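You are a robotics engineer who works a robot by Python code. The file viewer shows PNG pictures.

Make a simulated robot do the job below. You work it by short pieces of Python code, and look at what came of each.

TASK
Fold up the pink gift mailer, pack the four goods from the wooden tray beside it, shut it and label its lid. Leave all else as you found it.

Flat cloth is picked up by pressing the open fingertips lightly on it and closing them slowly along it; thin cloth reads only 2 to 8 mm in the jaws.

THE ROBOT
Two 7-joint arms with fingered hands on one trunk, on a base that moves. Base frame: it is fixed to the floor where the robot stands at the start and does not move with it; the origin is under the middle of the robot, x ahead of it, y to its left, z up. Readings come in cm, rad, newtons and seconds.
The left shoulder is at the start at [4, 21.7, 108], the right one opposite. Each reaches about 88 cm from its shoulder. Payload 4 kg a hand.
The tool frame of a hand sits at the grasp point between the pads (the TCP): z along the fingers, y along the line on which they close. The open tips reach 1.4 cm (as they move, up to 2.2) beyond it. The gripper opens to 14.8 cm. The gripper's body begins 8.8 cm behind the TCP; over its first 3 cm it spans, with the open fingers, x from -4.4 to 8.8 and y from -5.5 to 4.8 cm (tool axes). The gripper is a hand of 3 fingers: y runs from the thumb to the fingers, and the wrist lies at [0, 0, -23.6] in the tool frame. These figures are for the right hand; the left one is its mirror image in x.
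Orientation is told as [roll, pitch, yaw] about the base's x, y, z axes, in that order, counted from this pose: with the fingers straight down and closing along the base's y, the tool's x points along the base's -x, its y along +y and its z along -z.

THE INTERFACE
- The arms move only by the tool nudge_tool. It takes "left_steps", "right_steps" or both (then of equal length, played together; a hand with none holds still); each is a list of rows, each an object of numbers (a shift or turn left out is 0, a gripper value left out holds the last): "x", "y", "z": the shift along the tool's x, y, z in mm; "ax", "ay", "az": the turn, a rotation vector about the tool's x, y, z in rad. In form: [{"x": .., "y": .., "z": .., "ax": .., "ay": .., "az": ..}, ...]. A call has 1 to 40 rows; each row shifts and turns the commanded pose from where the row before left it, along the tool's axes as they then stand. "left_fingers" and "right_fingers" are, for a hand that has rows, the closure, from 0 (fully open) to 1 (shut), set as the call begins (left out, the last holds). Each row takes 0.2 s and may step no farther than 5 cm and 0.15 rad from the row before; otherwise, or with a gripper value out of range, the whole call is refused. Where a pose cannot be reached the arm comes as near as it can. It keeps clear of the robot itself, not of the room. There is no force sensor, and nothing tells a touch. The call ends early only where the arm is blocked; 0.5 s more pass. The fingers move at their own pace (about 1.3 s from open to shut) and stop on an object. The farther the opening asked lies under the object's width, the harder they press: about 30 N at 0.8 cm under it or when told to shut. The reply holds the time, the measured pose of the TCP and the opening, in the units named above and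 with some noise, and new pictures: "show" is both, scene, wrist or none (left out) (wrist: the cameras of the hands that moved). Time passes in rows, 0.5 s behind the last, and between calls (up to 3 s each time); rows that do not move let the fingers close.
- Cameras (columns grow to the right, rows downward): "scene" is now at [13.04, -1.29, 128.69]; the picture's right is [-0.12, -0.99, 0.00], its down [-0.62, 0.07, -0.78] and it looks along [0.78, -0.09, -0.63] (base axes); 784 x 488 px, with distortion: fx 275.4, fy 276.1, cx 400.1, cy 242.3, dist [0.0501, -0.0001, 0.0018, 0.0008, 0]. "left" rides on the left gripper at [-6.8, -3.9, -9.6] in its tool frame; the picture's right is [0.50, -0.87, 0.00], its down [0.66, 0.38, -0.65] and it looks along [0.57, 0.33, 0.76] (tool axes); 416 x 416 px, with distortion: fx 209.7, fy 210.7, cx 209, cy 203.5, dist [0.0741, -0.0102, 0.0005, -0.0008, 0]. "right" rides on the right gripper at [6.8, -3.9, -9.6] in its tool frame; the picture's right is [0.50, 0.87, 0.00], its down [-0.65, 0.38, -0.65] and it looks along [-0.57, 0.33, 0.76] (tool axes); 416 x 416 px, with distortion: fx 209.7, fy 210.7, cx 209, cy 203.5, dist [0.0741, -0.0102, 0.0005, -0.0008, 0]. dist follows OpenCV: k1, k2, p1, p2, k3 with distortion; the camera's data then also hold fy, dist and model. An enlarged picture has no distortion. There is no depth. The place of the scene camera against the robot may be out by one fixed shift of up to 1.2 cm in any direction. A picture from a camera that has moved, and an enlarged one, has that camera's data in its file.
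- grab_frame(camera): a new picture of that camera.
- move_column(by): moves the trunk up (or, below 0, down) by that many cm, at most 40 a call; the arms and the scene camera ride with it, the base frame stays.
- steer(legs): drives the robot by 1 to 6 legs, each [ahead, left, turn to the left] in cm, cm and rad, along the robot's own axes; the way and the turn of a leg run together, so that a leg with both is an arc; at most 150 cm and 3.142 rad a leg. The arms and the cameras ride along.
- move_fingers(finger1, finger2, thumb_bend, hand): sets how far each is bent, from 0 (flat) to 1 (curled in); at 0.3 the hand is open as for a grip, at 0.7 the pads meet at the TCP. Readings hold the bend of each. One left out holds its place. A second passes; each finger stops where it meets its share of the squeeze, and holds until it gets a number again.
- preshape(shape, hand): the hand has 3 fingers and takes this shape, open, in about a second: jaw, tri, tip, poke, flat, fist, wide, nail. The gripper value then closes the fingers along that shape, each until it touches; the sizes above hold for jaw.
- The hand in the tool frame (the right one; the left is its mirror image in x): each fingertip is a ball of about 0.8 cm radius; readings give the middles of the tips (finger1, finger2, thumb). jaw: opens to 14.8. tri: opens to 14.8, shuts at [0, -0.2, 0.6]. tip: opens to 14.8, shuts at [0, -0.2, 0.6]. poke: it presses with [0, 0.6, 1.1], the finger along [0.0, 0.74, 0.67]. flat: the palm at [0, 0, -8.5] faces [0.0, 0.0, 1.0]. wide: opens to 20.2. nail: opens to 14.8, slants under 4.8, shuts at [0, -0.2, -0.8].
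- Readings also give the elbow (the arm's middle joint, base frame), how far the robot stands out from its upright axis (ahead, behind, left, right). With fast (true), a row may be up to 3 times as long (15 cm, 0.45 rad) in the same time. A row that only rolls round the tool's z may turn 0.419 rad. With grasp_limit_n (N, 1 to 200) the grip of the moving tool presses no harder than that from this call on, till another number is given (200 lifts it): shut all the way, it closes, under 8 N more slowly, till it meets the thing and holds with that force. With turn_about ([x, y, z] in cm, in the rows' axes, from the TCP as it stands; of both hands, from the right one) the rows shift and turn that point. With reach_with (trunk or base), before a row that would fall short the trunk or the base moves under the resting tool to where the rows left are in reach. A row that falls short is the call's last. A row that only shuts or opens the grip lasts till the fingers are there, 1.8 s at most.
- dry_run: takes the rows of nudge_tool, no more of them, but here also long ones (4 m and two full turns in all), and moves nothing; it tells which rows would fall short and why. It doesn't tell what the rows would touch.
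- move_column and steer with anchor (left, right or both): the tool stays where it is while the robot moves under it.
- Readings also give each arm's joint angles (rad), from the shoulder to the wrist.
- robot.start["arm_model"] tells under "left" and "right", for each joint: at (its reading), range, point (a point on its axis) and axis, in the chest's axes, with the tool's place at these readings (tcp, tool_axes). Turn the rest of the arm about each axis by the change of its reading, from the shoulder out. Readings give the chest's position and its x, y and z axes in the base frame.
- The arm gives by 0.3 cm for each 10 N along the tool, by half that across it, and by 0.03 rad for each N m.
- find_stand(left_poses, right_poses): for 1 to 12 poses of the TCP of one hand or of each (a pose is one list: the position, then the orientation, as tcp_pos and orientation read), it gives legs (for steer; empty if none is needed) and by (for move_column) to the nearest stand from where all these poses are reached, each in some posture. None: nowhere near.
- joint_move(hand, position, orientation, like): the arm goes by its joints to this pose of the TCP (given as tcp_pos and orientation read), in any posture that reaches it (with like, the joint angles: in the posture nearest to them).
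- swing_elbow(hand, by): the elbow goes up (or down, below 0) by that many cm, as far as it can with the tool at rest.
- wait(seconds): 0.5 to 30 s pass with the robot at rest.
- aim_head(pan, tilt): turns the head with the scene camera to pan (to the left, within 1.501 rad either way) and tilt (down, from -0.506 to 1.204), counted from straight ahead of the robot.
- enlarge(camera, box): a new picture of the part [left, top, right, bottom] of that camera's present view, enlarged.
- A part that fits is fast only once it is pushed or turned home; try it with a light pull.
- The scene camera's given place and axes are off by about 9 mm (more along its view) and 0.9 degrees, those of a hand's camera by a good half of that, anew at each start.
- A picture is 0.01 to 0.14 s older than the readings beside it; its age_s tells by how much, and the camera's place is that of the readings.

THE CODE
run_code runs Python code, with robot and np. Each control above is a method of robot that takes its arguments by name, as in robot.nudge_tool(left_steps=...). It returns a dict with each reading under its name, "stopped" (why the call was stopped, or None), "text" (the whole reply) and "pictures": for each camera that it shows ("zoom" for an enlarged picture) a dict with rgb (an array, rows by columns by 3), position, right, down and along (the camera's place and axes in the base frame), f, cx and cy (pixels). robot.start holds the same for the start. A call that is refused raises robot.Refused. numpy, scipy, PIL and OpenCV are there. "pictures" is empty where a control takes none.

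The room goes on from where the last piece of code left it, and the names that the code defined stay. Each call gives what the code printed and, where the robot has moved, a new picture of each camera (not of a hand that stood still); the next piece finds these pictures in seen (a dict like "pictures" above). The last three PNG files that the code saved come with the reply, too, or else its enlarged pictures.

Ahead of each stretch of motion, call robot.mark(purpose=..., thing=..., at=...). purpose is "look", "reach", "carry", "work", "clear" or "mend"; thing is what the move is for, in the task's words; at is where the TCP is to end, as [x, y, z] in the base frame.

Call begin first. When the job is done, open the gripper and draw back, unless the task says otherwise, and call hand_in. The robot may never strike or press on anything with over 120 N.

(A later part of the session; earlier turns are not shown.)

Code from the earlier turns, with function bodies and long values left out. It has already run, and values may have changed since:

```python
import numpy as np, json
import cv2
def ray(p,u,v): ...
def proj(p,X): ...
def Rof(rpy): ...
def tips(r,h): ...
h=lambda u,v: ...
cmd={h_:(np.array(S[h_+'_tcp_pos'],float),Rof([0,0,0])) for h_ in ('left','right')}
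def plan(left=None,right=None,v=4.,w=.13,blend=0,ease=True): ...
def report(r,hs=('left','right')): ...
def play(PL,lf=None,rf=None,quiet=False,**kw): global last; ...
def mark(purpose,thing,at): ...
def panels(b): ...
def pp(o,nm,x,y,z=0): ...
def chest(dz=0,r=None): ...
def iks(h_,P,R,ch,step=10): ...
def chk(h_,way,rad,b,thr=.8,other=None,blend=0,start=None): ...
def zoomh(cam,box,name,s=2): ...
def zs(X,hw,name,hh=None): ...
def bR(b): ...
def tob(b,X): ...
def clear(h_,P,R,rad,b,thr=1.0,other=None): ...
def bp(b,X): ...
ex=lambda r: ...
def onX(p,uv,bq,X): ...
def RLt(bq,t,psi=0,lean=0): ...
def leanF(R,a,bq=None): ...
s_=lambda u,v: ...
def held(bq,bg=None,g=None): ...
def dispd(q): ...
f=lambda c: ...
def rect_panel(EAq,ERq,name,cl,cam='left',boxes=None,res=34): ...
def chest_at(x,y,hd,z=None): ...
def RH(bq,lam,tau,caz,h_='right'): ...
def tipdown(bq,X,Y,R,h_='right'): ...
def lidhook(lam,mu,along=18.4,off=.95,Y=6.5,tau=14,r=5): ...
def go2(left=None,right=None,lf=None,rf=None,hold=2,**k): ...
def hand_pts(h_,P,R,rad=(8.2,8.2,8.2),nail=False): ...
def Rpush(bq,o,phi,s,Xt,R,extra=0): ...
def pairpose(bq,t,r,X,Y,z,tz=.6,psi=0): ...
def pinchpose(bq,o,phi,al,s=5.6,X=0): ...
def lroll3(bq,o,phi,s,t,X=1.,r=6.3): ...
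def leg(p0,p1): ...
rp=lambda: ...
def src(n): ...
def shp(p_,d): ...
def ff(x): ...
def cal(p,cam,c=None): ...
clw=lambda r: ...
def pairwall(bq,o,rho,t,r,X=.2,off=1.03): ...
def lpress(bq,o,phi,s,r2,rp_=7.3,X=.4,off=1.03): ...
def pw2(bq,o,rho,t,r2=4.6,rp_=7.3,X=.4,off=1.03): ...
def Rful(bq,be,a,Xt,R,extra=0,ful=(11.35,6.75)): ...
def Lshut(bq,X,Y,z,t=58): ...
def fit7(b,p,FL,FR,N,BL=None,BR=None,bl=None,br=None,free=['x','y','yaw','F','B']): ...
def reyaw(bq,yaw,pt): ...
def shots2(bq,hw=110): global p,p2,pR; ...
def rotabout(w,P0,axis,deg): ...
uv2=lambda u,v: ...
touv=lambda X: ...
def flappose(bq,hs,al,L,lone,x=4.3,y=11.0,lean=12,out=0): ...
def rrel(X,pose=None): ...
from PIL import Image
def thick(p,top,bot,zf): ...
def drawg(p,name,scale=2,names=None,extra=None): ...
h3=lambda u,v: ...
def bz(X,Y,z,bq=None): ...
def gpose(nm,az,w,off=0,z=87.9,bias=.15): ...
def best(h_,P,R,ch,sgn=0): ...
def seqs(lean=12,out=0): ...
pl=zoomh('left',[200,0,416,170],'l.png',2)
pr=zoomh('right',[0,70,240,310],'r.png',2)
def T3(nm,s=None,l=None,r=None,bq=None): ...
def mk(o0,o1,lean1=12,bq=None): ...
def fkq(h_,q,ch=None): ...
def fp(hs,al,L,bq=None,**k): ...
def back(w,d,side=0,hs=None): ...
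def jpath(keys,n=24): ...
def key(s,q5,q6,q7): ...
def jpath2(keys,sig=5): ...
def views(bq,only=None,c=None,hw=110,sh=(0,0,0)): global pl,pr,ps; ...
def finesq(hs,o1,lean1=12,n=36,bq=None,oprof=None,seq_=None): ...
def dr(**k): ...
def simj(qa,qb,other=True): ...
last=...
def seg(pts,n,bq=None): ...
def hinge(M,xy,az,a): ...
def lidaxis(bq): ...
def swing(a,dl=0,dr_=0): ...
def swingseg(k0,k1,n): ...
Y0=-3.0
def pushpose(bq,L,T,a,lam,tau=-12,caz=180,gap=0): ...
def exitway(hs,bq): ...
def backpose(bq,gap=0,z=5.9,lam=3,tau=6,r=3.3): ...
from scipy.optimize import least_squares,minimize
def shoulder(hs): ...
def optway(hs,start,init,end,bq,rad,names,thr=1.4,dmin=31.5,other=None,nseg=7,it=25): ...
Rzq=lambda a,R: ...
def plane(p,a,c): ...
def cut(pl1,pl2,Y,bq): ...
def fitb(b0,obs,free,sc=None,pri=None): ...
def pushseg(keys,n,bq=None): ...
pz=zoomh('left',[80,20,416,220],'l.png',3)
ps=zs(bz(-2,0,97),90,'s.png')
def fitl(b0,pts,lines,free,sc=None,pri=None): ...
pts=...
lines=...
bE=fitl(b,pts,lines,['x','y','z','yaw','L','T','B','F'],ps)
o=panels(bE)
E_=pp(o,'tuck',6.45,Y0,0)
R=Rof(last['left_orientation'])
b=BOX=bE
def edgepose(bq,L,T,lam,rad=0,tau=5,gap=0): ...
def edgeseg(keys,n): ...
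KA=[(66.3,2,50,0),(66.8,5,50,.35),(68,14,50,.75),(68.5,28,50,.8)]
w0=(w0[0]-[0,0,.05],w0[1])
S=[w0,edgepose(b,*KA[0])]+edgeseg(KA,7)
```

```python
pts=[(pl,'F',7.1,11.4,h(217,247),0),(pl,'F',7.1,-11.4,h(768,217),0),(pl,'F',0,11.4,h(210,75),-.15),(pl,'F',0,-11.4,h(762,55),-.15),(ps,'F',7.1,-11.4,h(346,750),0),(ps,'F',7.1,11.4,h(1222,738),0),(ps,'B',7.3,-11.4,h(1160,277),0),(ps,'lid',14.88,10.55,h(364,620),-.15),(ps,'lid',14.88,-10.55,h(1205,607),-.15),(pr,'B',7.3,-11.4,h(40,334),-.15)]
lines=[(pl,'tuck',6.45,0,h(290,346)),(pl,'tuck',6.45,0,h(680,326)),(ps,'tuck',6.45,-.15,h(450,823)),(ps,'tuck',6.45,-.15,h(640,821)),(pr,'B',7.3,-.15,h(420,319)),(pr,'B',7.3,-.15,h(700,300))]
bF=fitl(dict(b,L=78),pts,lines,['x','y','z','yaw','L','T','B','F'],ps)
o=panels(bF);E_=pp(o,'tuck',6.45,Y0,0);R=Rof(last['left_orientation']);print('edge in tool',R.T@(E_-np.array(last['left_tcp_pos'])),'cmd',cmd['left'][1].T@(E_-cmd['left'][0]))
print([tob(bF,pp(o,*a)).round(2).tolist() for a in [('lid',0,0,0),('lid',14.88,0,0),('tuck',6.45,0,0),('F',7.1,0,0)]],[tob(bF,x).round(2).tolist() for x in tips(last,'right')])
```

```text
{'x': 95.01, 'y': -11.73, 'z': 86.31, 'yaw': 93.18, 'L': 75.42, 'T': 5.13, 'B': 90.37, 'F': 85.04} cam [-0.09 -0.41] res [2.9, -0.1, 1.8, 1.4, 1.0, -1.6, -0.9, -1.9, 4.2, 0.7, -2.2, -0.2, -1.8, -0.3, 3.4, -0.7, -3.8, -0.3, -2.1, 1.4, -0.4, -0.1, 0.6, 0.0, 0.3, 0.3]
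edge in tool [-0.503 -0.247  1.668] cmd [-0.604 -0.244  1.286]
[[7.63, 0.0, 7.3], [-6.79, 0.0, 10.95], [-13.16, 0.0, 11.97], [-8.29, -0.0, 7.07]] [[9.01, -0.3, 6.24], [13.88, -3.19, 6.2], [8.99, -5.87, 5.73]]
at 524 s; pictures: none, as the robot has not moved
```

```python
b=BOX=bF;dB=90-b['B']
def edgepose(bq,La,T,lam,rad=0,tau=5,up=.8,gap=0):
    bb=dict(bq,L=La+90-bq['B'],T=T);o=panels(bb);E_=pp(o,'tuck',6.45,Y0,0);Hh=pp(o,'lid',0,Y0,0);u=(Hh-E_)/np.linalg.norm(Hh-E_);R=RH(bq,lam,tau,180,'left')
    return (E_+u*rad-R@np.array([.87*up,.5*up,1.22+gap]),R)
KA=[(76,5,52,-.15),(83,5,53,-.15),(90.2,5,54,-.1),(89.4,15,54,0),(88.1,28,54,0),(86.5,42,54,0)]
KB=[(86.5,42,54,0),(80,55,54,0),(70,73,53,-.1),(62,90,52,-.2),(57,103,52,-.2)]
S0=[edgepose(b,75.8,5,50,-1.1,up=-.6),edgepose(b,76,5,51,-1.3,up=.2),edgepose(b,76,5,52,-1.0),edgepose(b,76,5,52,-.5),edgepose(b,*KA[0])]
SA=edgeseg(KA,10);SB=edgeseg(KB,10)
print(dr(left=S0+SA+SB))
for k_ in KA[2:]+KB[1:]: print(k_,tob(b,edgepose(b,*k_)[0]).round(1),clear('left',*edgepose(b,*k_),(.5,)*3,dict(b,L=k_[0]+dB,T=k_[1]),2))
```

```text
every row is in reach
(90.2, 5, 54, -0.1) [-15.2  -3.1   6.7] {'tuck': ('f1t', -0.16)}
(89.4, 15, 54, 0) [-15.   -3.1   5.9] {'tuck': ('f1t', -0.26)}
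(88.1, 28, 54, 0) [-14.5  -3.1   5. ] {'tuck': ('f1t', -0.26)}
(86.5, 42, 54, 0) [-13.7  -3.1   4.3] {'tuck': ('f1t', -0.26)}
(80, 55, 54, 0) [-13.   -3.1   5.4] {'tuck': ('f1t', -0.26)}
(70, 73, 53, -0.1) [-11.8  -3.1   7.3] {'F': ('f1t', 1.78), 'tuck': ('f1t', -0.16)}
(62, 90, 52, -0.2) [-10.2  -3.1   8.7] {'F': ('f0t', 0.92), 'tuck': ('f1t', -0.06)}
(57, 103, 52, -0.2) [-8.7 -3.1  9.5] {'F': ('f0t', 0.88), 'tuck': ('f1t', -0.06)}
at 524 s; pictures: scene
```

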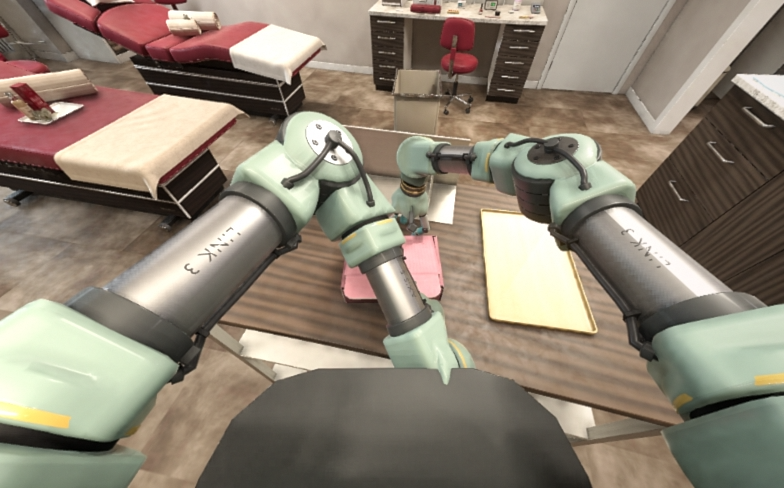

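```python
mark('mend','mailer tuck flap',SA[-1][0])
r=play({'left':S0+SA[:4]});report(last,['right'])
def chkedge(La,T,name='l.png'):
    bb=dict(b,L=La+dB,T=T);views(bb,['lid','tuck','F'],c=bz(-2,0,95),hw=90);print(last['left_fingertips'],last['right_fingertips'])
chkedge(90.2,5)
```

```text
left tcp [ 98.93 -26.72  93.19] err [-0.022  0.042  0.159] rot [ 0.002  0.003 -0.001] gap 0.02 bend [0.71, 0.71, 0.7]
   tips [[99.32, -26.35, 92.58], [98.96, -25.93, 93.24], [98.39, -26.55, 92.76]] q [1.351, -0.311, -2.391, 2.073, 1.669, -2.571, 2.716]
right tcp [97.71 -1.29 92.7 ] err [-0.033 -0.076 -0.011] rot [-0.    -0.001  0.004] gap 5.02 bend [0.57, 0.56, 0.57]
   tips [[94.93, -3.1, 92.29], [97.48, 2.09, 92.18], [100.48, -2.8, 91.65]] q [1.477, 0.049, -2.028, 0.86, 2.19, -1.234, 0.049]
[[-0.48, 0.26, 0.6], [0.37, 0.36, 0.6], [0.04, -0.54, 0.46]] [[2.88, 1.59, 0.62], [-2.91, 1.68, 0.7], [0.07, -3.25, 0.68]]
at 527 s; pictures: scene, left, l.png, r.png, s.png
```

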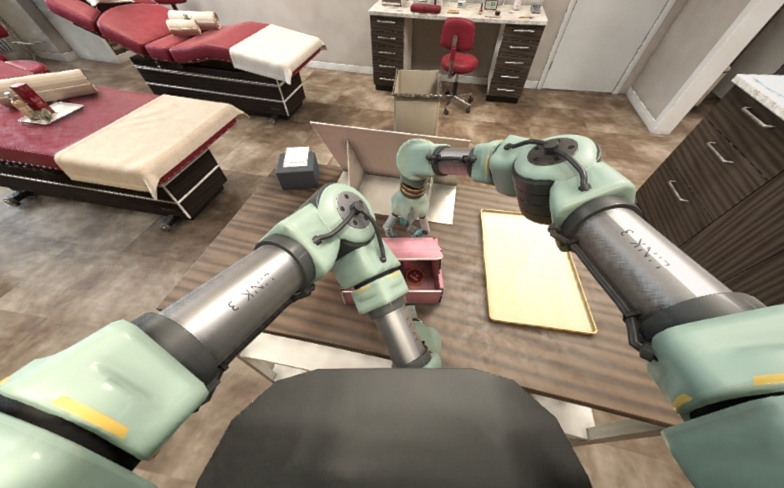

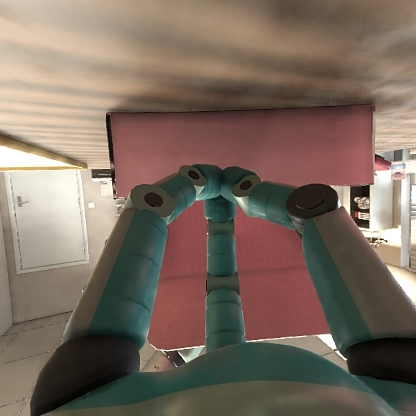

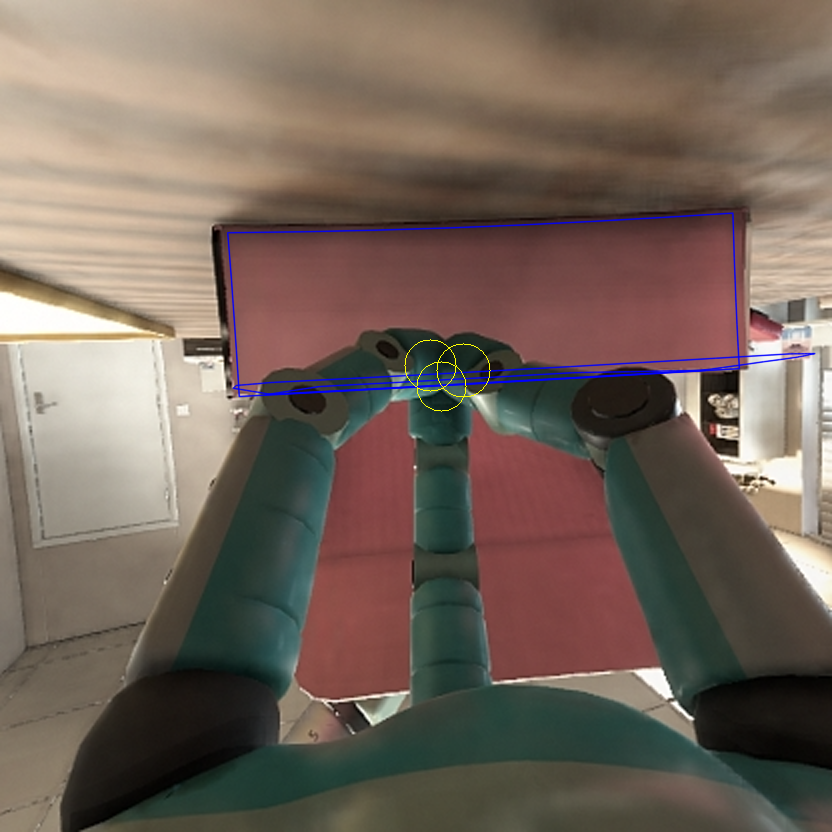

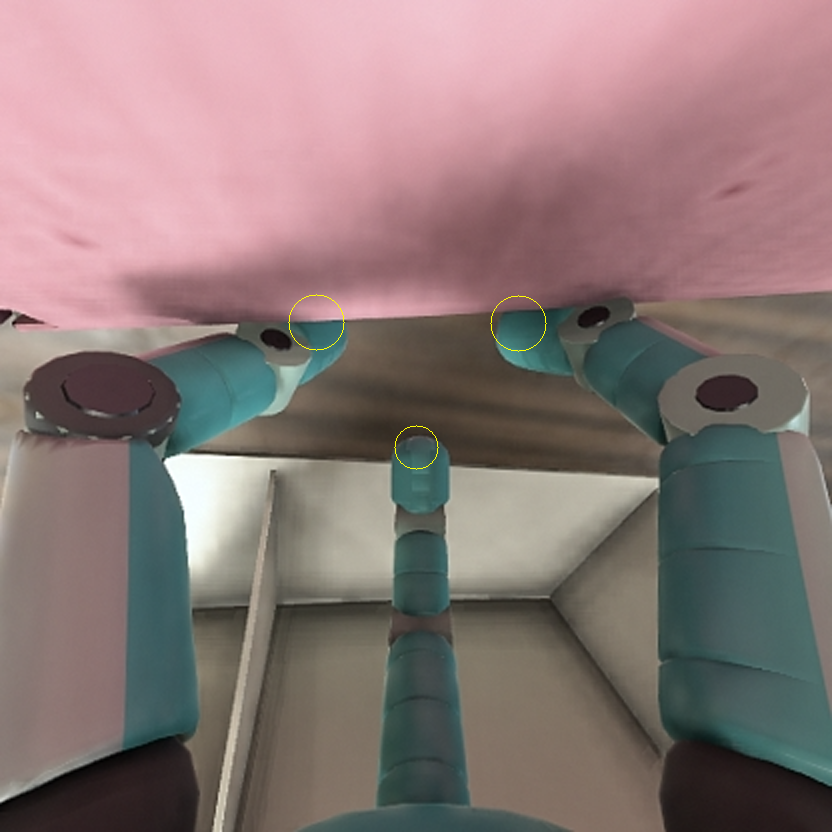

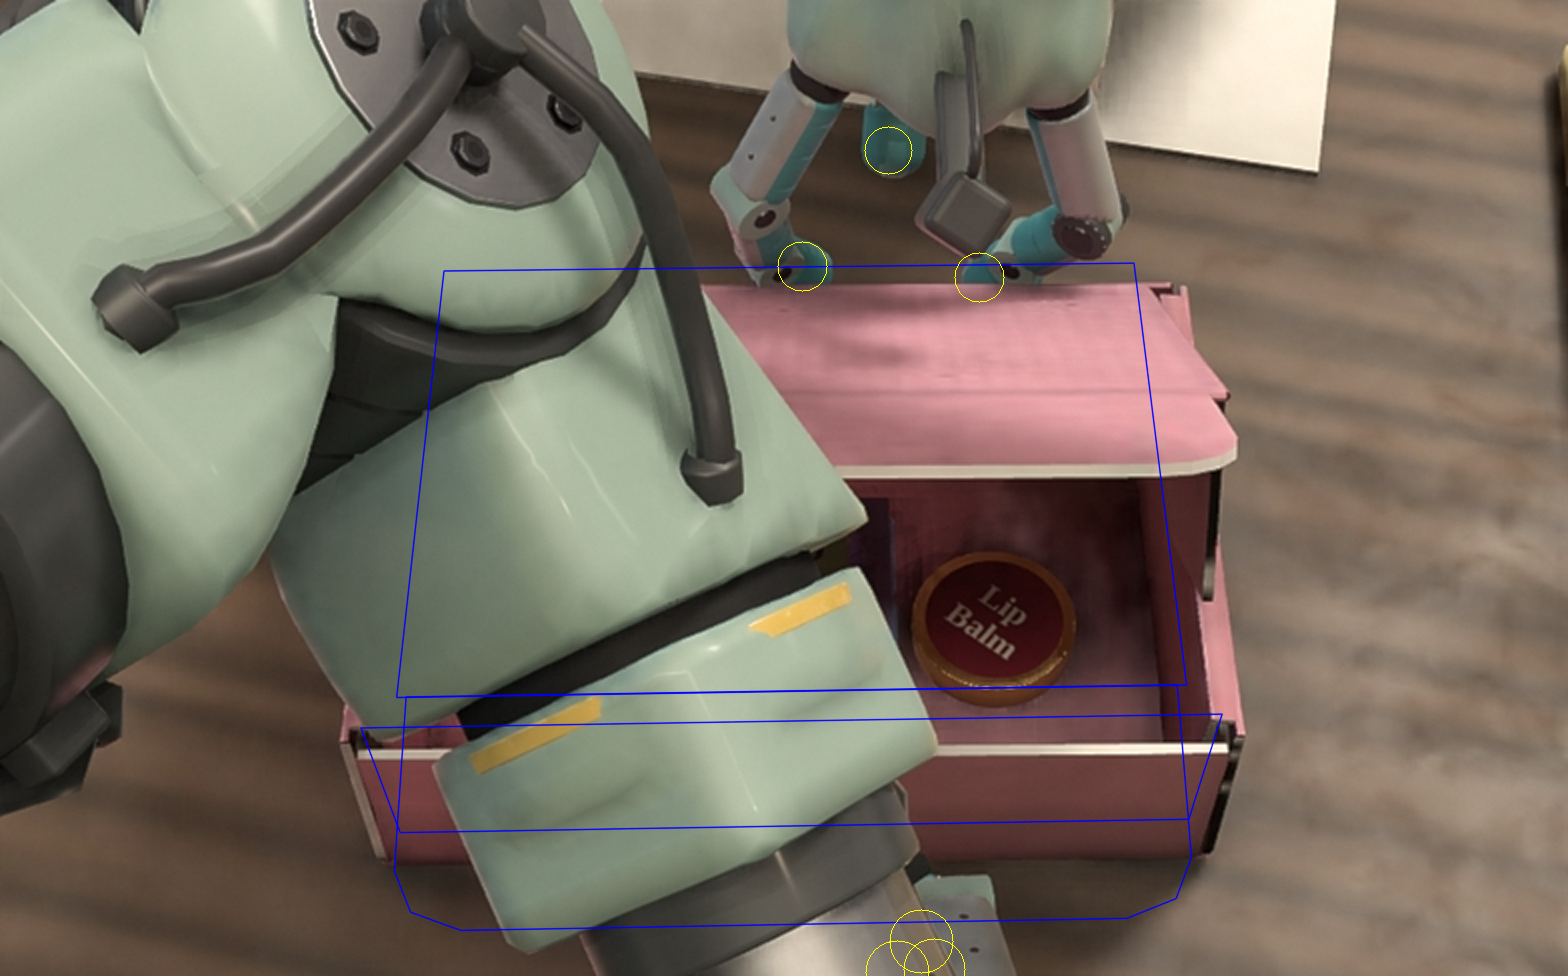

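```python
pts=[(pl,'F',7.1,-11.4,h(745,366),-.15),(pl,'F',0,11.4,h(222,227),-.15),(pl,'F',0,-11.4,h(738,210),-.15),(ps,'F',7.1,-11.4,h(358,752),0),(ps,'F',7.1,11.4,h(1228,748),0),(ps,'B',7.3,-11.4,h(1172,286),0),(ps,'lid',14.88,-10.55,h(1228,397),-.15),(pr,'B',7.3,-11.4,h(0,328),-.15)]
lines=[(pl,'tuck',6.45,0,h(360,695)),(pl,'tuck',6.45,0,h(620,672)),(pl,'lid',14.88,.15,h(360,553)),(pl,'lid',14.88,.15,h(560,540)),(ps,'tuck',6.45,0,h(900,471)),(ps,'tuck',6.45,0,h(1150,469)),(pr,'B',7.3,-.15,h(420,316)),(pr,'B',7.3,-.15,h(700,299))]
bG=fitl(dict(b,L=55),pts[:-1],lines,['x','y','z','yaw','L','T','B','F'],ps)
b=BOX=bG;dB=90-b['B'];o=panels(b)
print([tob(b,pp(o,*a)).round(2).tolist() for a in [('lid',0,0,0),('lid',14.88,0,0),('tuck',6.45,0,0),('F',7.1,0,0)]],[tob(b,x).round(2).tolist() for x in tips(last,'right')])
from scipy.optimize import brentq
def ride(T,bq):
    def f(La):
        o=panels(dict(bq,L=La+90-bq['B'],T=T));M=o['tuck'][0];return (M[:3,:3].T@(pp(o,'F',7.1,0,-.15)-M[:3,3]))[2]-.15
    La=brentq(f,60,100);o=panels(dict(bq,L=La+90-bq['B'],T=T));M=o['tuck'][0];return La,(M[:3,:3].T@(pp(o,'F',7.1,0,-.15)-M[:3,3]))[0]
print([(T,*np.round(ride(T,b),1).tolist()) for T in (5,15,28,42,55,62,68,75,82)])
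```

```text
{'x': 95.13, 'y': -11.94, 'z': 86.22, 'yaw': 92.41, 'L': 50.63, 'T': -1.07, 'B': 90.81, 'F': 85.06} cam [-0.09 -0.41] res [0.3, -0.2, -0.7, -1.5, 0.5, -1.6, 2.8, -0.1, -0.6, -0.0, 0.3, -0.6, -2.2, 0.2, -2.0, -1.0, -1.4, -0.0, -0.2, 0.5, -0.7, -1.3]
[[7.58, 0.0, 7.3], [-4.06, 0.0, 16.57], [-9.03, 0.0, 20.69], [-8.29, -0.0, 7.07]] [[8.84, -0.17, 6.07], [13.92, -2.94, 5.96], [8.91, -5.73, 5.43]]
[(5, 90.0, 1.2), (15, 89.2, 1.2), (28, 88.1, 1.3), (42, 86.6, 1.6), (55, 84.6, 2.0), (62, 83.0, 2.4), (68, 81.3, 2.8), (75, 78.5, 3.5), (82, 74.4, 4.6)]
at 527 s; pictures: none, as the robot has not moved
```

```python
def facepose(La,T,a,lam,gap=0,tau=-12,back_=0,bq=None):
    bq=bq or b;bb=dict(bq,L=La+90-bq['B'],T=T);P=pp(panels(bb),'tuck',a,Y0,-(1.72+gap))+bR(bq)[:,0]*back_
    return (P,RH(bq,lam,tau,180,'left'))
def faceseg(keys,n):
    keys=np.array(keys,float);k=np.arange(len(keys));out=[]
    for x in np.linspace(0,len(keys)-1,n+1)[1:]:
        v=[np.interp(x,k,keys[:,j]) for j in range(keys.shape[1])];out.append(facepose(*v[:4],back_=v[4]))
    return out
wA=facepose(51.4,0,4.4,-12,gap=.8)
wayA=[(bp(b,(-14.6,-3,15)),RH(b,36,-2,180,'left')),(bp(b,(-12,-3,23.2)),RH(b,14,-8,180,'left')),(bp(b,(-7.5,-3,24)),RH(b,-3,-12,180,'left')),wA]
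print(chk('left',wayA,(.5,)*3,b,2,other=(*cmd['right'],(3.3,)*3),blend=2))
K1=[(51.4,0,4.4,-12,0),(64,3,4.4,-2,0),(77,4,4.35,9,0),(90,5,4.35,20,.15)]
K2=[(90,5,4.35,20,.15),(89.2,15,4.35,28,.25),(88.1,28,4.35,38,.3),(86.6,42,4.3,48,.35)]
K3=[(86.6,42,4.3,48,.35),(84.6,55,4.25,55,.45),(81.5,66,4.2,58,.5),(75,80,4.1,58,.45),(67,94,3.95,55,.45),(60,105,3.8,50,.45)]
PA=plan(left=wayA,v=3.5,blend=2)['left'];S1=faceseg(K1,6);S2=faceseg(K2,6);S3=faceseg(K3,9)
print(len(PA),dr(left=PA+S1+S2+S3))
for k_ in K1[1:]+K2[1:]+K3[1:]:
    w=facepose(*k_[:4],back_=k_[4]);print(k_,tob(b,w[0]).round(1),clear('left',*w,(.5,)*3,dict(b,L=k_[0]+dB,T=k_[1]),1.5,other=(*cmd['right'],(3.3,)*3)),round(iks('left',*w,chest(),300)[0]))
```

```text
{'tuck': ('f2t', 0.79, 24, [98.4, -17.7, 107.5])}
11 every row is in reach
(64, 3, 4.4, -2, 0) [-9.2 -3.  17.1] {'tuck': ('f2t', 0.05)} 44
(77, 4, 4.35, 9, 0) [-11.  -3.  13.] {'tuck': ('f2t', 0.05)} 39
(90, 5, 4.35, 20, 0.15) [-11.6  -3.    8.6] {'tuck': ('f2t', 0.04)} 37
(89.2, 15, 4.35, 28, 0.25) [-11.7  -3.    8.1] {'tuck': ('f2t', -0.01)} 36
(88.1, 28, 4.35, 38, 0.3) [-11.7  -3.    7.4] {'tuck': ('f2t', -0.08)} 35
(86.6, 42, 4.3, 48, 0.35) [-11.4  -3.    6.8] {'F': ('f1t', 1.36), 'tuck': ('f2t', -0.16)} 36
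(84.6, 55, 4.25, 55, 0.45) [-10.8  -3.    6.6] {'F': ('f1t', 0.87), 'tuck': ('f2t', -0.27)} 37
(81.5, 66, 4.2, 58, 0.5) [-10.4  -3.    6.9] {'F': ('f1t', 0.35), 'tuck': ('f2t', -0.33)} 37
(75, 80, 4.1, 58, 0.45) [-9.6 -3.   8.2] {'F': ('f2t', 0.09), 'tuck': ('f1t', -0.28)} 36
(67, 94, 3.95, 55, 0.45) [-8.6 -3.   9.9] {'F': ('f2t', 1.32), 'tuck': ('f1t', -0.36)} 36
(60, 105, 3.8, 50, 0.45) [-7.5 -3.  11.5] {'lid': ('f1m', 1.19), 'tuck': ('f1t', -0.41)} 35
at 527 s; pictures: scene
```

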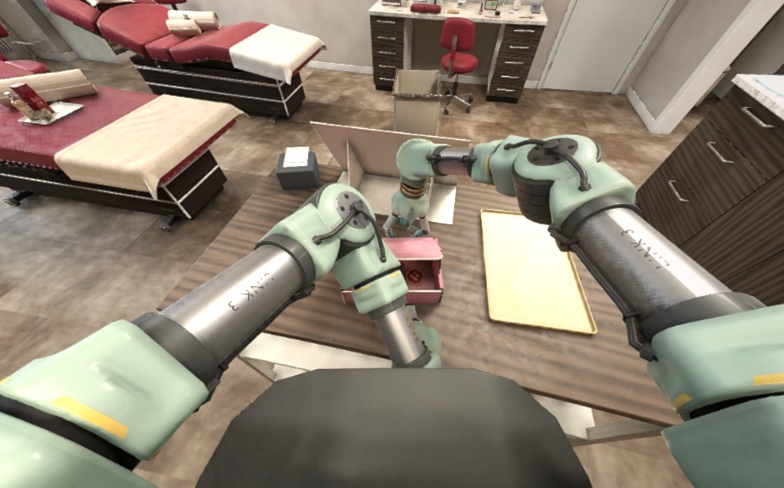

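```python
mark('mend','mailer tuck flap',S1[-1][0])
r=play({'left':PA+[facepose(51.4,0,4.4,-12,gap=.1)]+S1});report(last,['right'])
chkedge(90,5)
```

```text
left tcp [ 98.46 -23.44  95.02] err [-0.157  0.     0.165] rot [ 0.003 -0.001 -0.004] gap 0.02 bend [0.71, 0.71, 0.7]
   tips [[99.04, -23.52, 94.46], [98.68, -22.77, 94.67], [98.08, -23.49, 94.42]] q [1.023, 0.314, -1.508, 2.145, 1.319, -1.957, 1.283]
right tcp [97.57 -1.25 92.76] err [-0.173 -0.036  0.049] rot [-0.    -0.001  0.004] gap 5.02 bend [0.57, 0.56, 0.57]
   tips [[94.79, -3.06, 92.35], [97.34, 2.13, 92.24], [100.34, -2.76, 91.71]] q [1.477, 0.049, -2.028, 0.862, 2.19, -1.234, 0.049]
[[-0.48, 0.26, 0.6], [0.37, 0.36, 0.6], [0.04, -0.54, 0.46]] [[2.88, 1.59, 0.62], [-2.91, 1.68, 0.7], [0.07, -3.25, 0.68]]
at 531 s; pictures: scene, left, l.png, r.png, s.png
```

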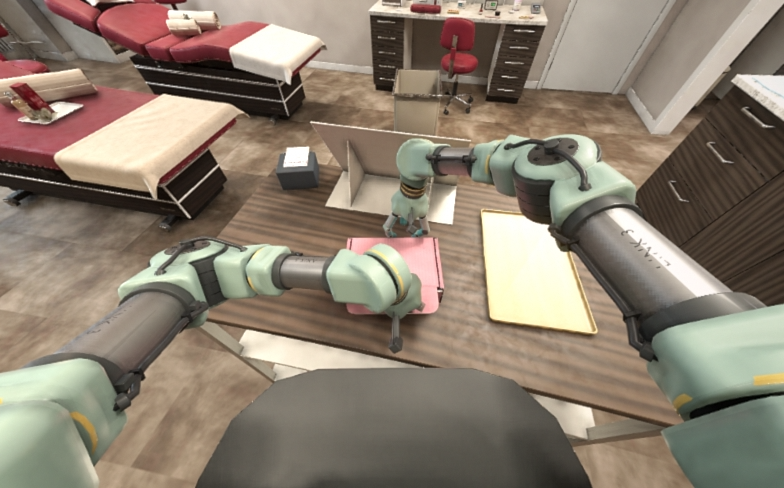

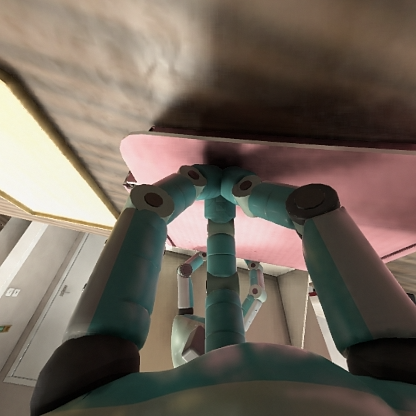

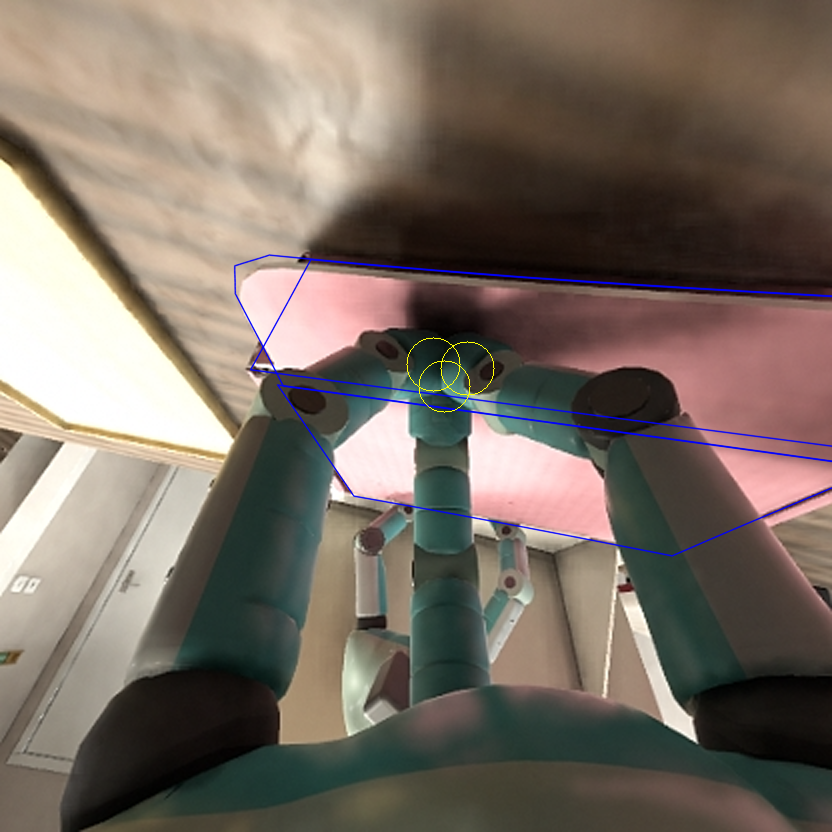

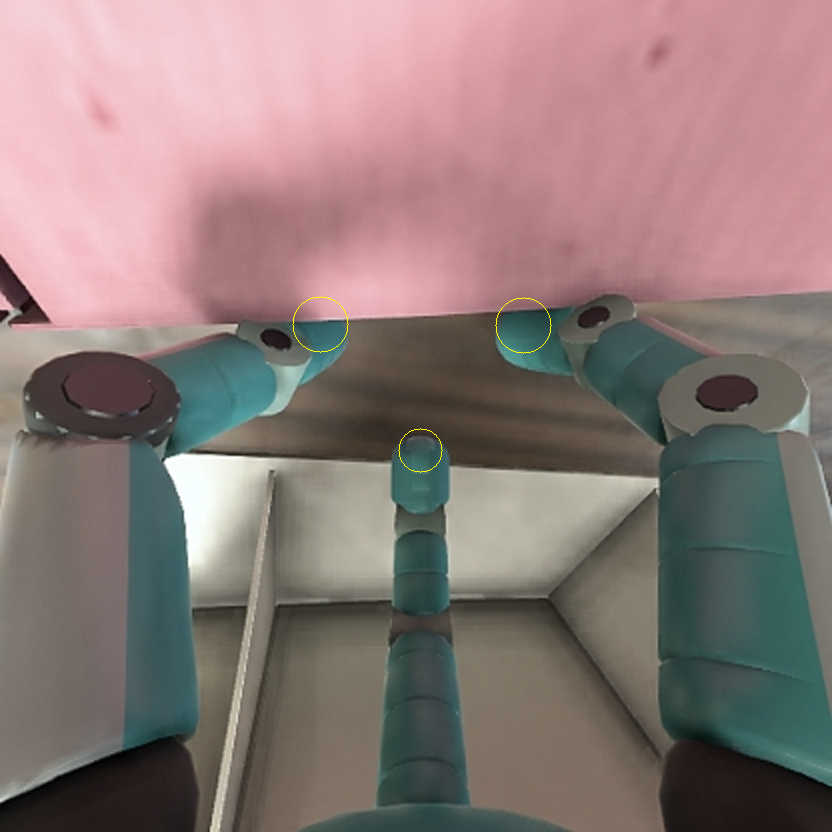

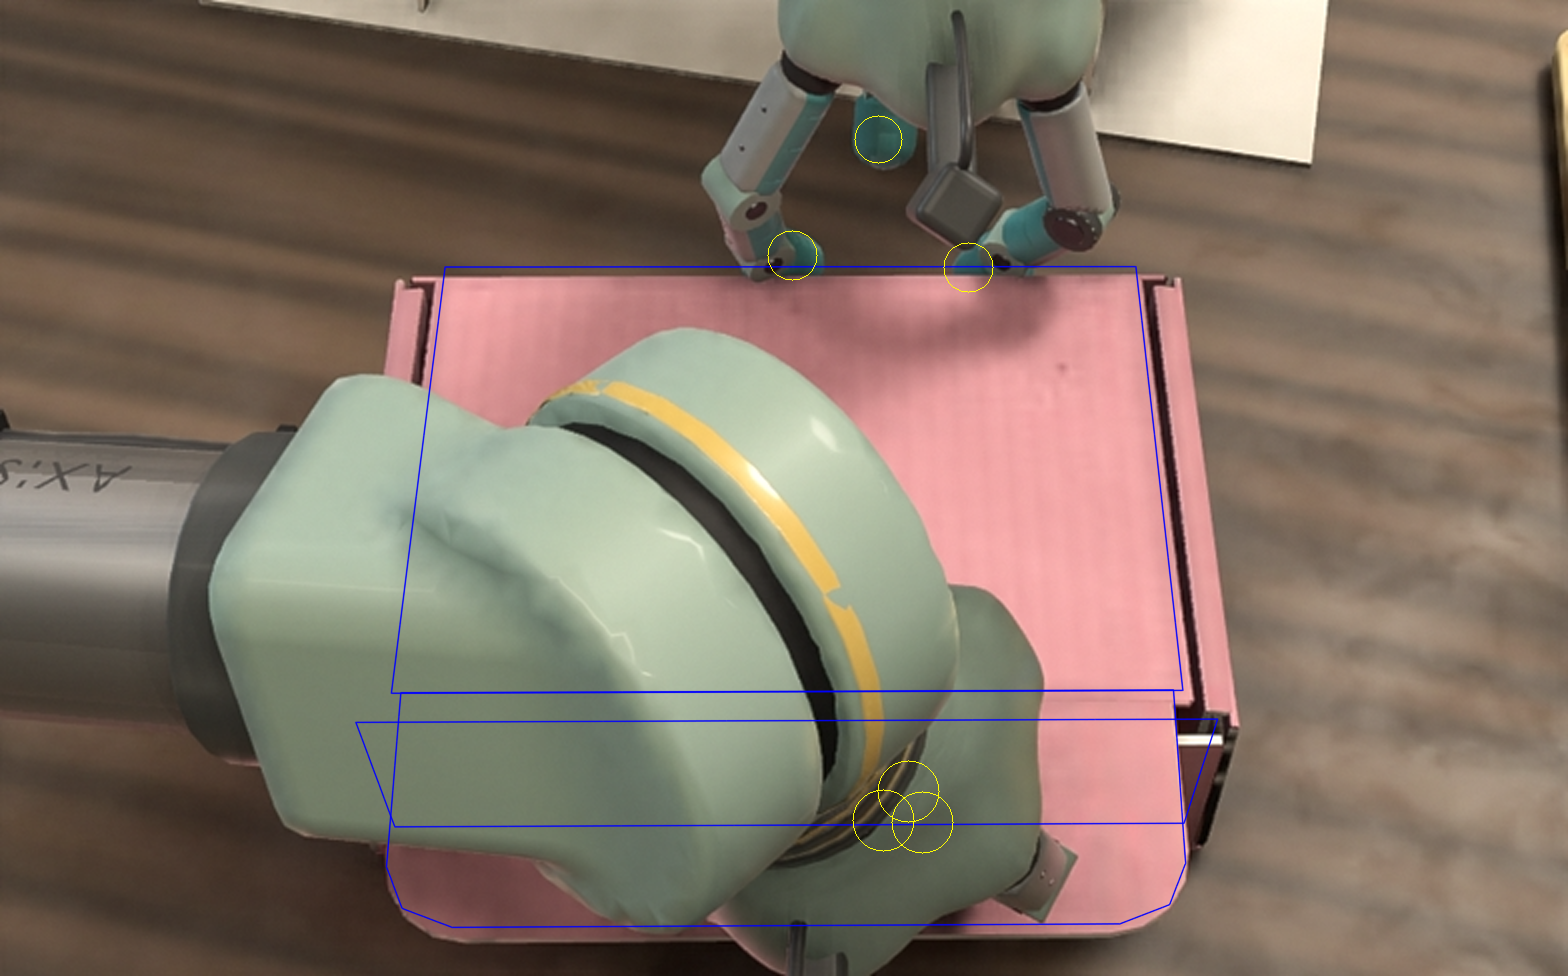

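```python
mark('work','mailer tuck flap',S3[-1][0])
r=play({'left':S2});report(last,['right'])
chkedge(86.6,42)
```

```text
left tcp [ 98.58 -23.5   93.61] err [-0.025 -0.336  0.545] rot [ 0.007 -0.006 -0.001] gap 0.02 bend [0.71, 0.71, 0.7]
   tips [[99.26, -23.28, 93.16], [98.8, -22.74, 93.61], [98.39, -23.24, 93.07]] q [0.834, 0.295, -1.733, 2.217, 0.641, -2.128, 1.391]
right tcp [97.58 -1.3  92.82] err [-0.163 -0.086  0.109] rot [-0.    -0.002  0.001] gap 5.01 bend [0.57, 0.56, 0.57]
   tips [[94.68, -2.96, 92.4], [97.36, 2.09, 92.3], [100.34, -2.81, 91.77]] q [1.473, 0.045, -2.025, 0.85, 2.194, -1.239, 0.042]
[[-0.47, 0.39, 0.58], [0.37, 0.36, 0.6], [-0.05, -0.37, 0.51]] [[2.8, 1.75, 0.64], [-2.91, 1.68, 0.7], [0.07, -3.25, 0.68]]
at 533 s; pictures: scene, left, l.png, r.png, s.png
```

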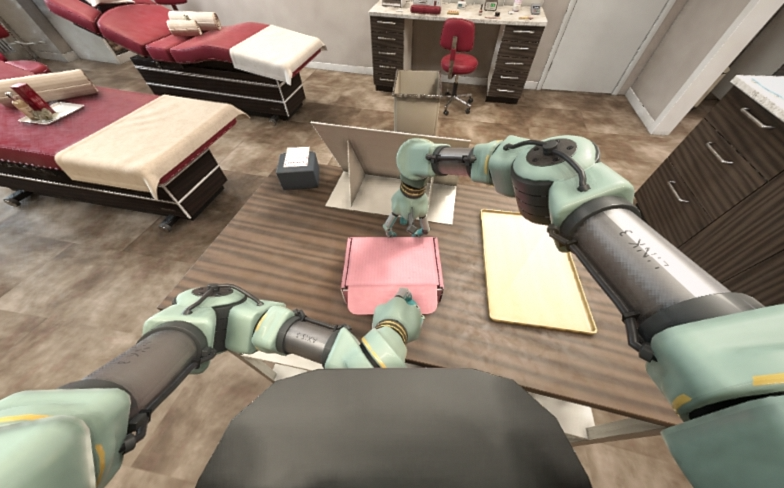

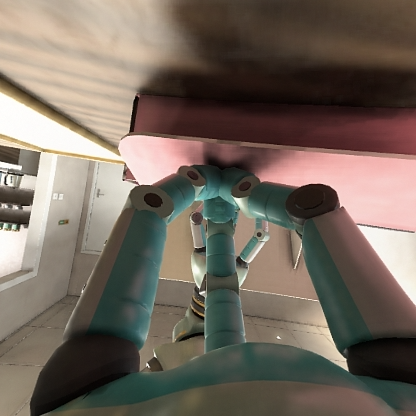

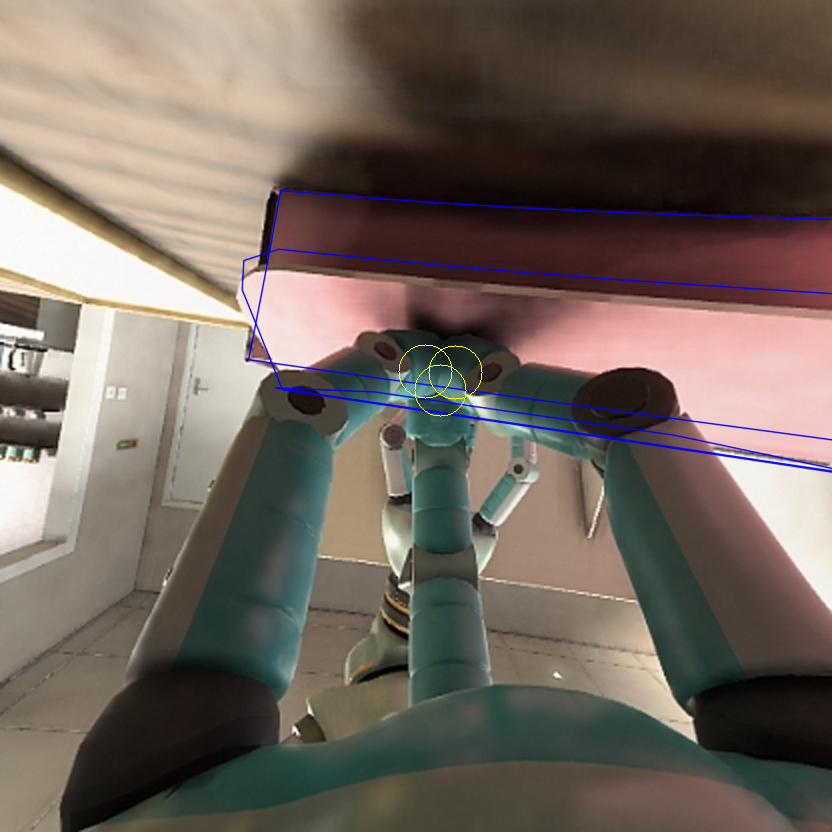

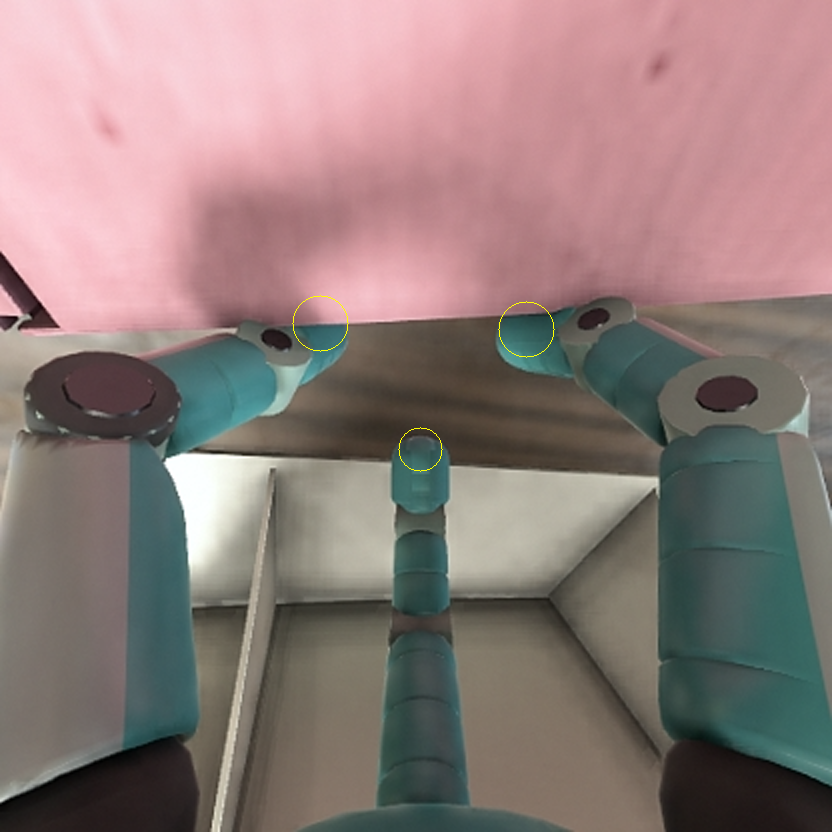

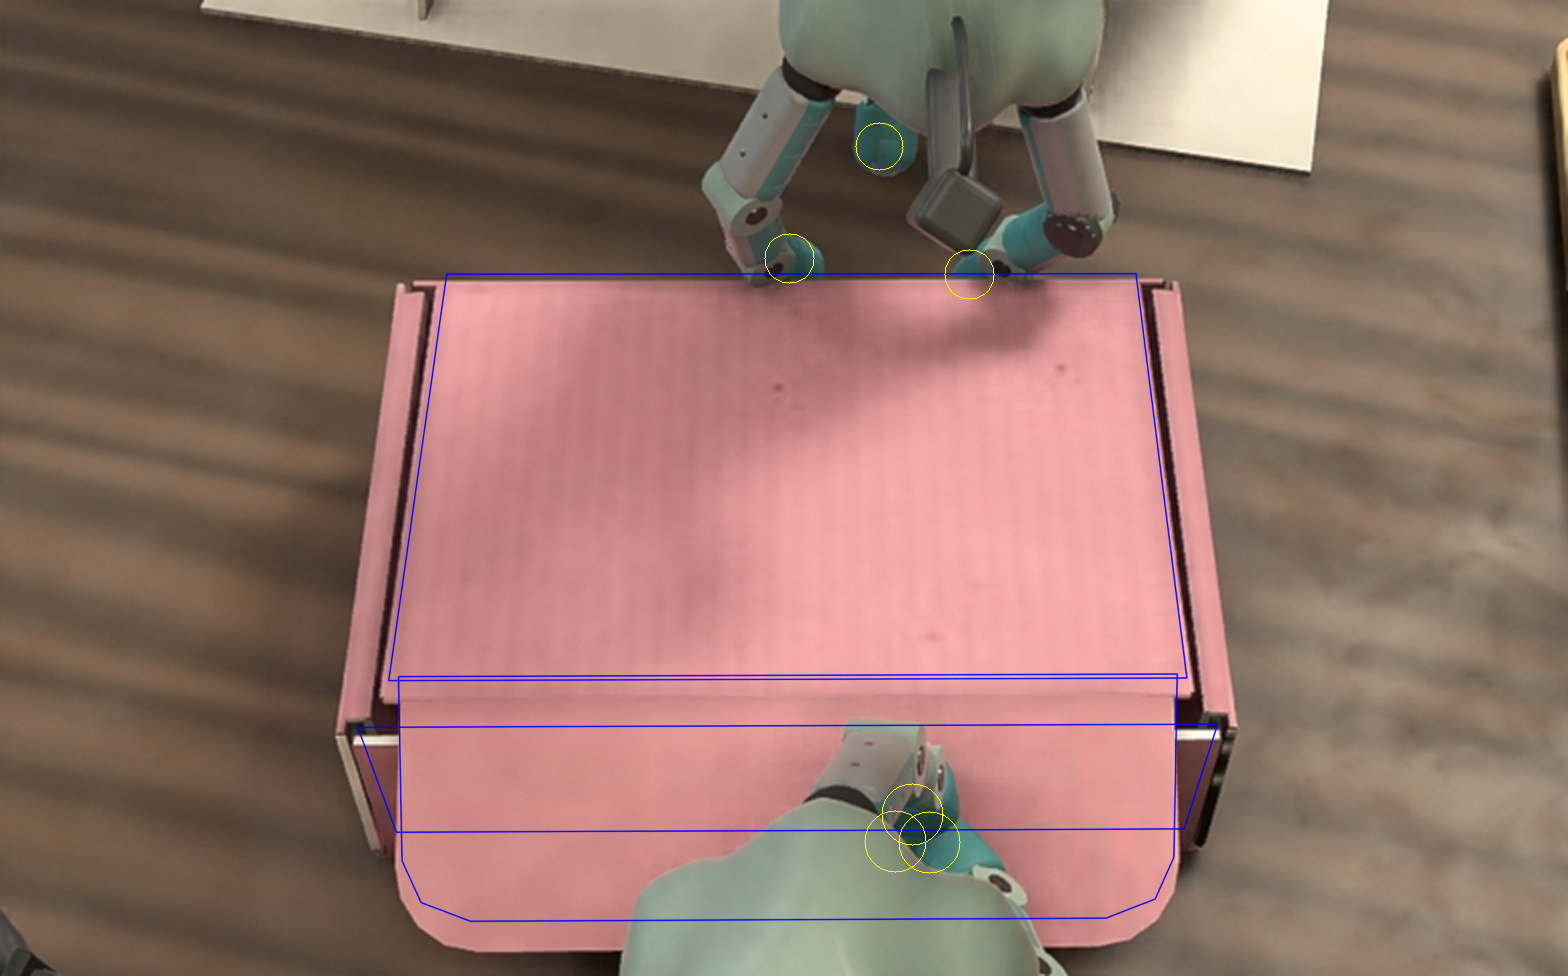

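```python
def state(pts,lines,La,T,free=['x','y','yaw','L','T','B','F']):
    bq=fitl(dict(b,L=La+90-b['B'],T=T),pts,lines,free,ps,pri=dict(B=(89,.5),F=(86.5,.5)));o=panels(bq);M=o['tuck'][0]
    print('La',round(bq['L']+bq['B']-90,1),'tcp in tuck',(M[:3,:3].T@(np.array(last['left_tcp_pos'])-M[:3,3])).round(2),'cmd',(M[:3,:3].T@(cmd['left'][0]-M[:3,3])).round(2))
    print([tob(b,pp(o,*a)).round(2).tolist() for a in [('lid',0,0,0),('lid',14.88,0,0),('tuck',6.45,0,0),('F',7.1,0,0)]]);return bq
pts=[(pl,'F',7.1,11.4,h(252,360),-.15),(pl,'F',0,11.4,h(277,188),-.15),(ps,'F',7.1,-11.4,h(355,740),0),(ps,'F',7.1,11.4,h(1220,735),0),(ps,'B',7.3,-11.4,h(1164,280),0),(ps,'B',7.3,11.4,h(413,283),0),(ps,'lid',14.88,-10.55,h(1193,695),-.15),(ps,'lid',14.88,10.55,h(383,699),-.15)]
lines=[(pl,'tuck',6.45,0,h(340,272)),(pl,'tuck',6.45,0,h(780,309)),(pl,'lid',14.88,-.15,h(780,458)),(pl,'F',0,-.15,h(700,215)),(ps,'tuck',6.45,-.1,h(520,952)),(ps,'tuck',6.45,-.1,h(1070,947)),(pr,'B',7.3,-.15,h(420,320)),(pr,'B',7.3,-.15,h(700,301))]
bH=state(pts,lines,87,32)
```

```text
{'x': 95.01, 'y': -11.9, 'yaw': 92.63, 'L': 87.16, 'T': 29.77, 'B': 91.06, 'F': 86.62} cam [-0.1  -0.39] res [-1.1, -0.4, 1.3, -0.6, 1.5, 0.2, -1.4, -0.4, -1.1, 0.7, 1.5, 0.5, -3.5, -0.9, 3.0, -0.2, 0.1, -0.1, -0.5, -1.7, 0.1, 0.2, 0.9, -0.1]
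La 88.2 tcp in tuck [ 4.08 -3.03 -1.75] cmd [ 4.04 -3.07 -1.11]
[[7.59, 0.14, 7.3], [-7.29, 0.09, 7.76], [-12.98, 0.06, 4.73], [-8.06, 0.08, 7.09]]
at 533 s; pictures: none, as the robot has not moved
```

```python
chkedge(88.2,30)
print(last['text'][:1500])
```

```text
[[-0.47, 0.39, 0.58], [0.37, 0.36, 0.6], [-0.05, -0.37, 0.51]] [[2.8, 1.75, 0.64], [-2.91, 1.68, 0.7], [0.07, -3.25, 0.68]]
clock: 533.0
left_tcp_pos: [98.58, -23.5, 93.61]
left_orientation: [0.656, 0.613, -0.883]
left_finger_gap: 0.02
left_shape: wide
left_bend: [0.71, 0.71, 0.7]
left_fingertips: [[-0.47, 0.39, 0.58], [0.37, 0.36, 0.6], [-0.05, -0.37, 0.51]]
left_joint angles: [0.834, 0.295, -1.733, 2.217, 0.641, -2.128, 1.391]
left_elbow: [67.2, -34.55, 107.46]
right_tcp_pos: [97.58, -1.3, 92.82]
right_orientation: [0.115, 0.006, 1.094]
right_finger_gap: 5.01
right_shape: jaw
right_bend: [0.57, 0.56, 0.57]
right_fingertips: [[2.8, 1.75, 0.64], [-2.91, 1.68, 0.7], [0.07, -3.25, 0.68]]
right_joint angles: [1.473, 0.045, -2.025, 0.85, 2.194, -1.239, 0.042]
right_elbow: [116.79, -22.51, 126.83]
left joints allow a turn about the tool's z of: [5.236, -2.443]
trunk travel left (down, up): [-48.7, 1.9]
robot x, y, heading: [98.26, -63.75, 1.609]
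stands out: [69.2, 27.6, 36.3, 28.7]
chest position: [97.62, -63.2, 131.56]
chest axes: [[-0.0368, 0.9993, -0.0031], [-0.9993, -0.0368, -0.0005], [-0.0007, 0.0031, 1.0]]
head pan, tilt: [0.002, 0.881]
at 533 s; pictures: l.png, r.png, s.png
```

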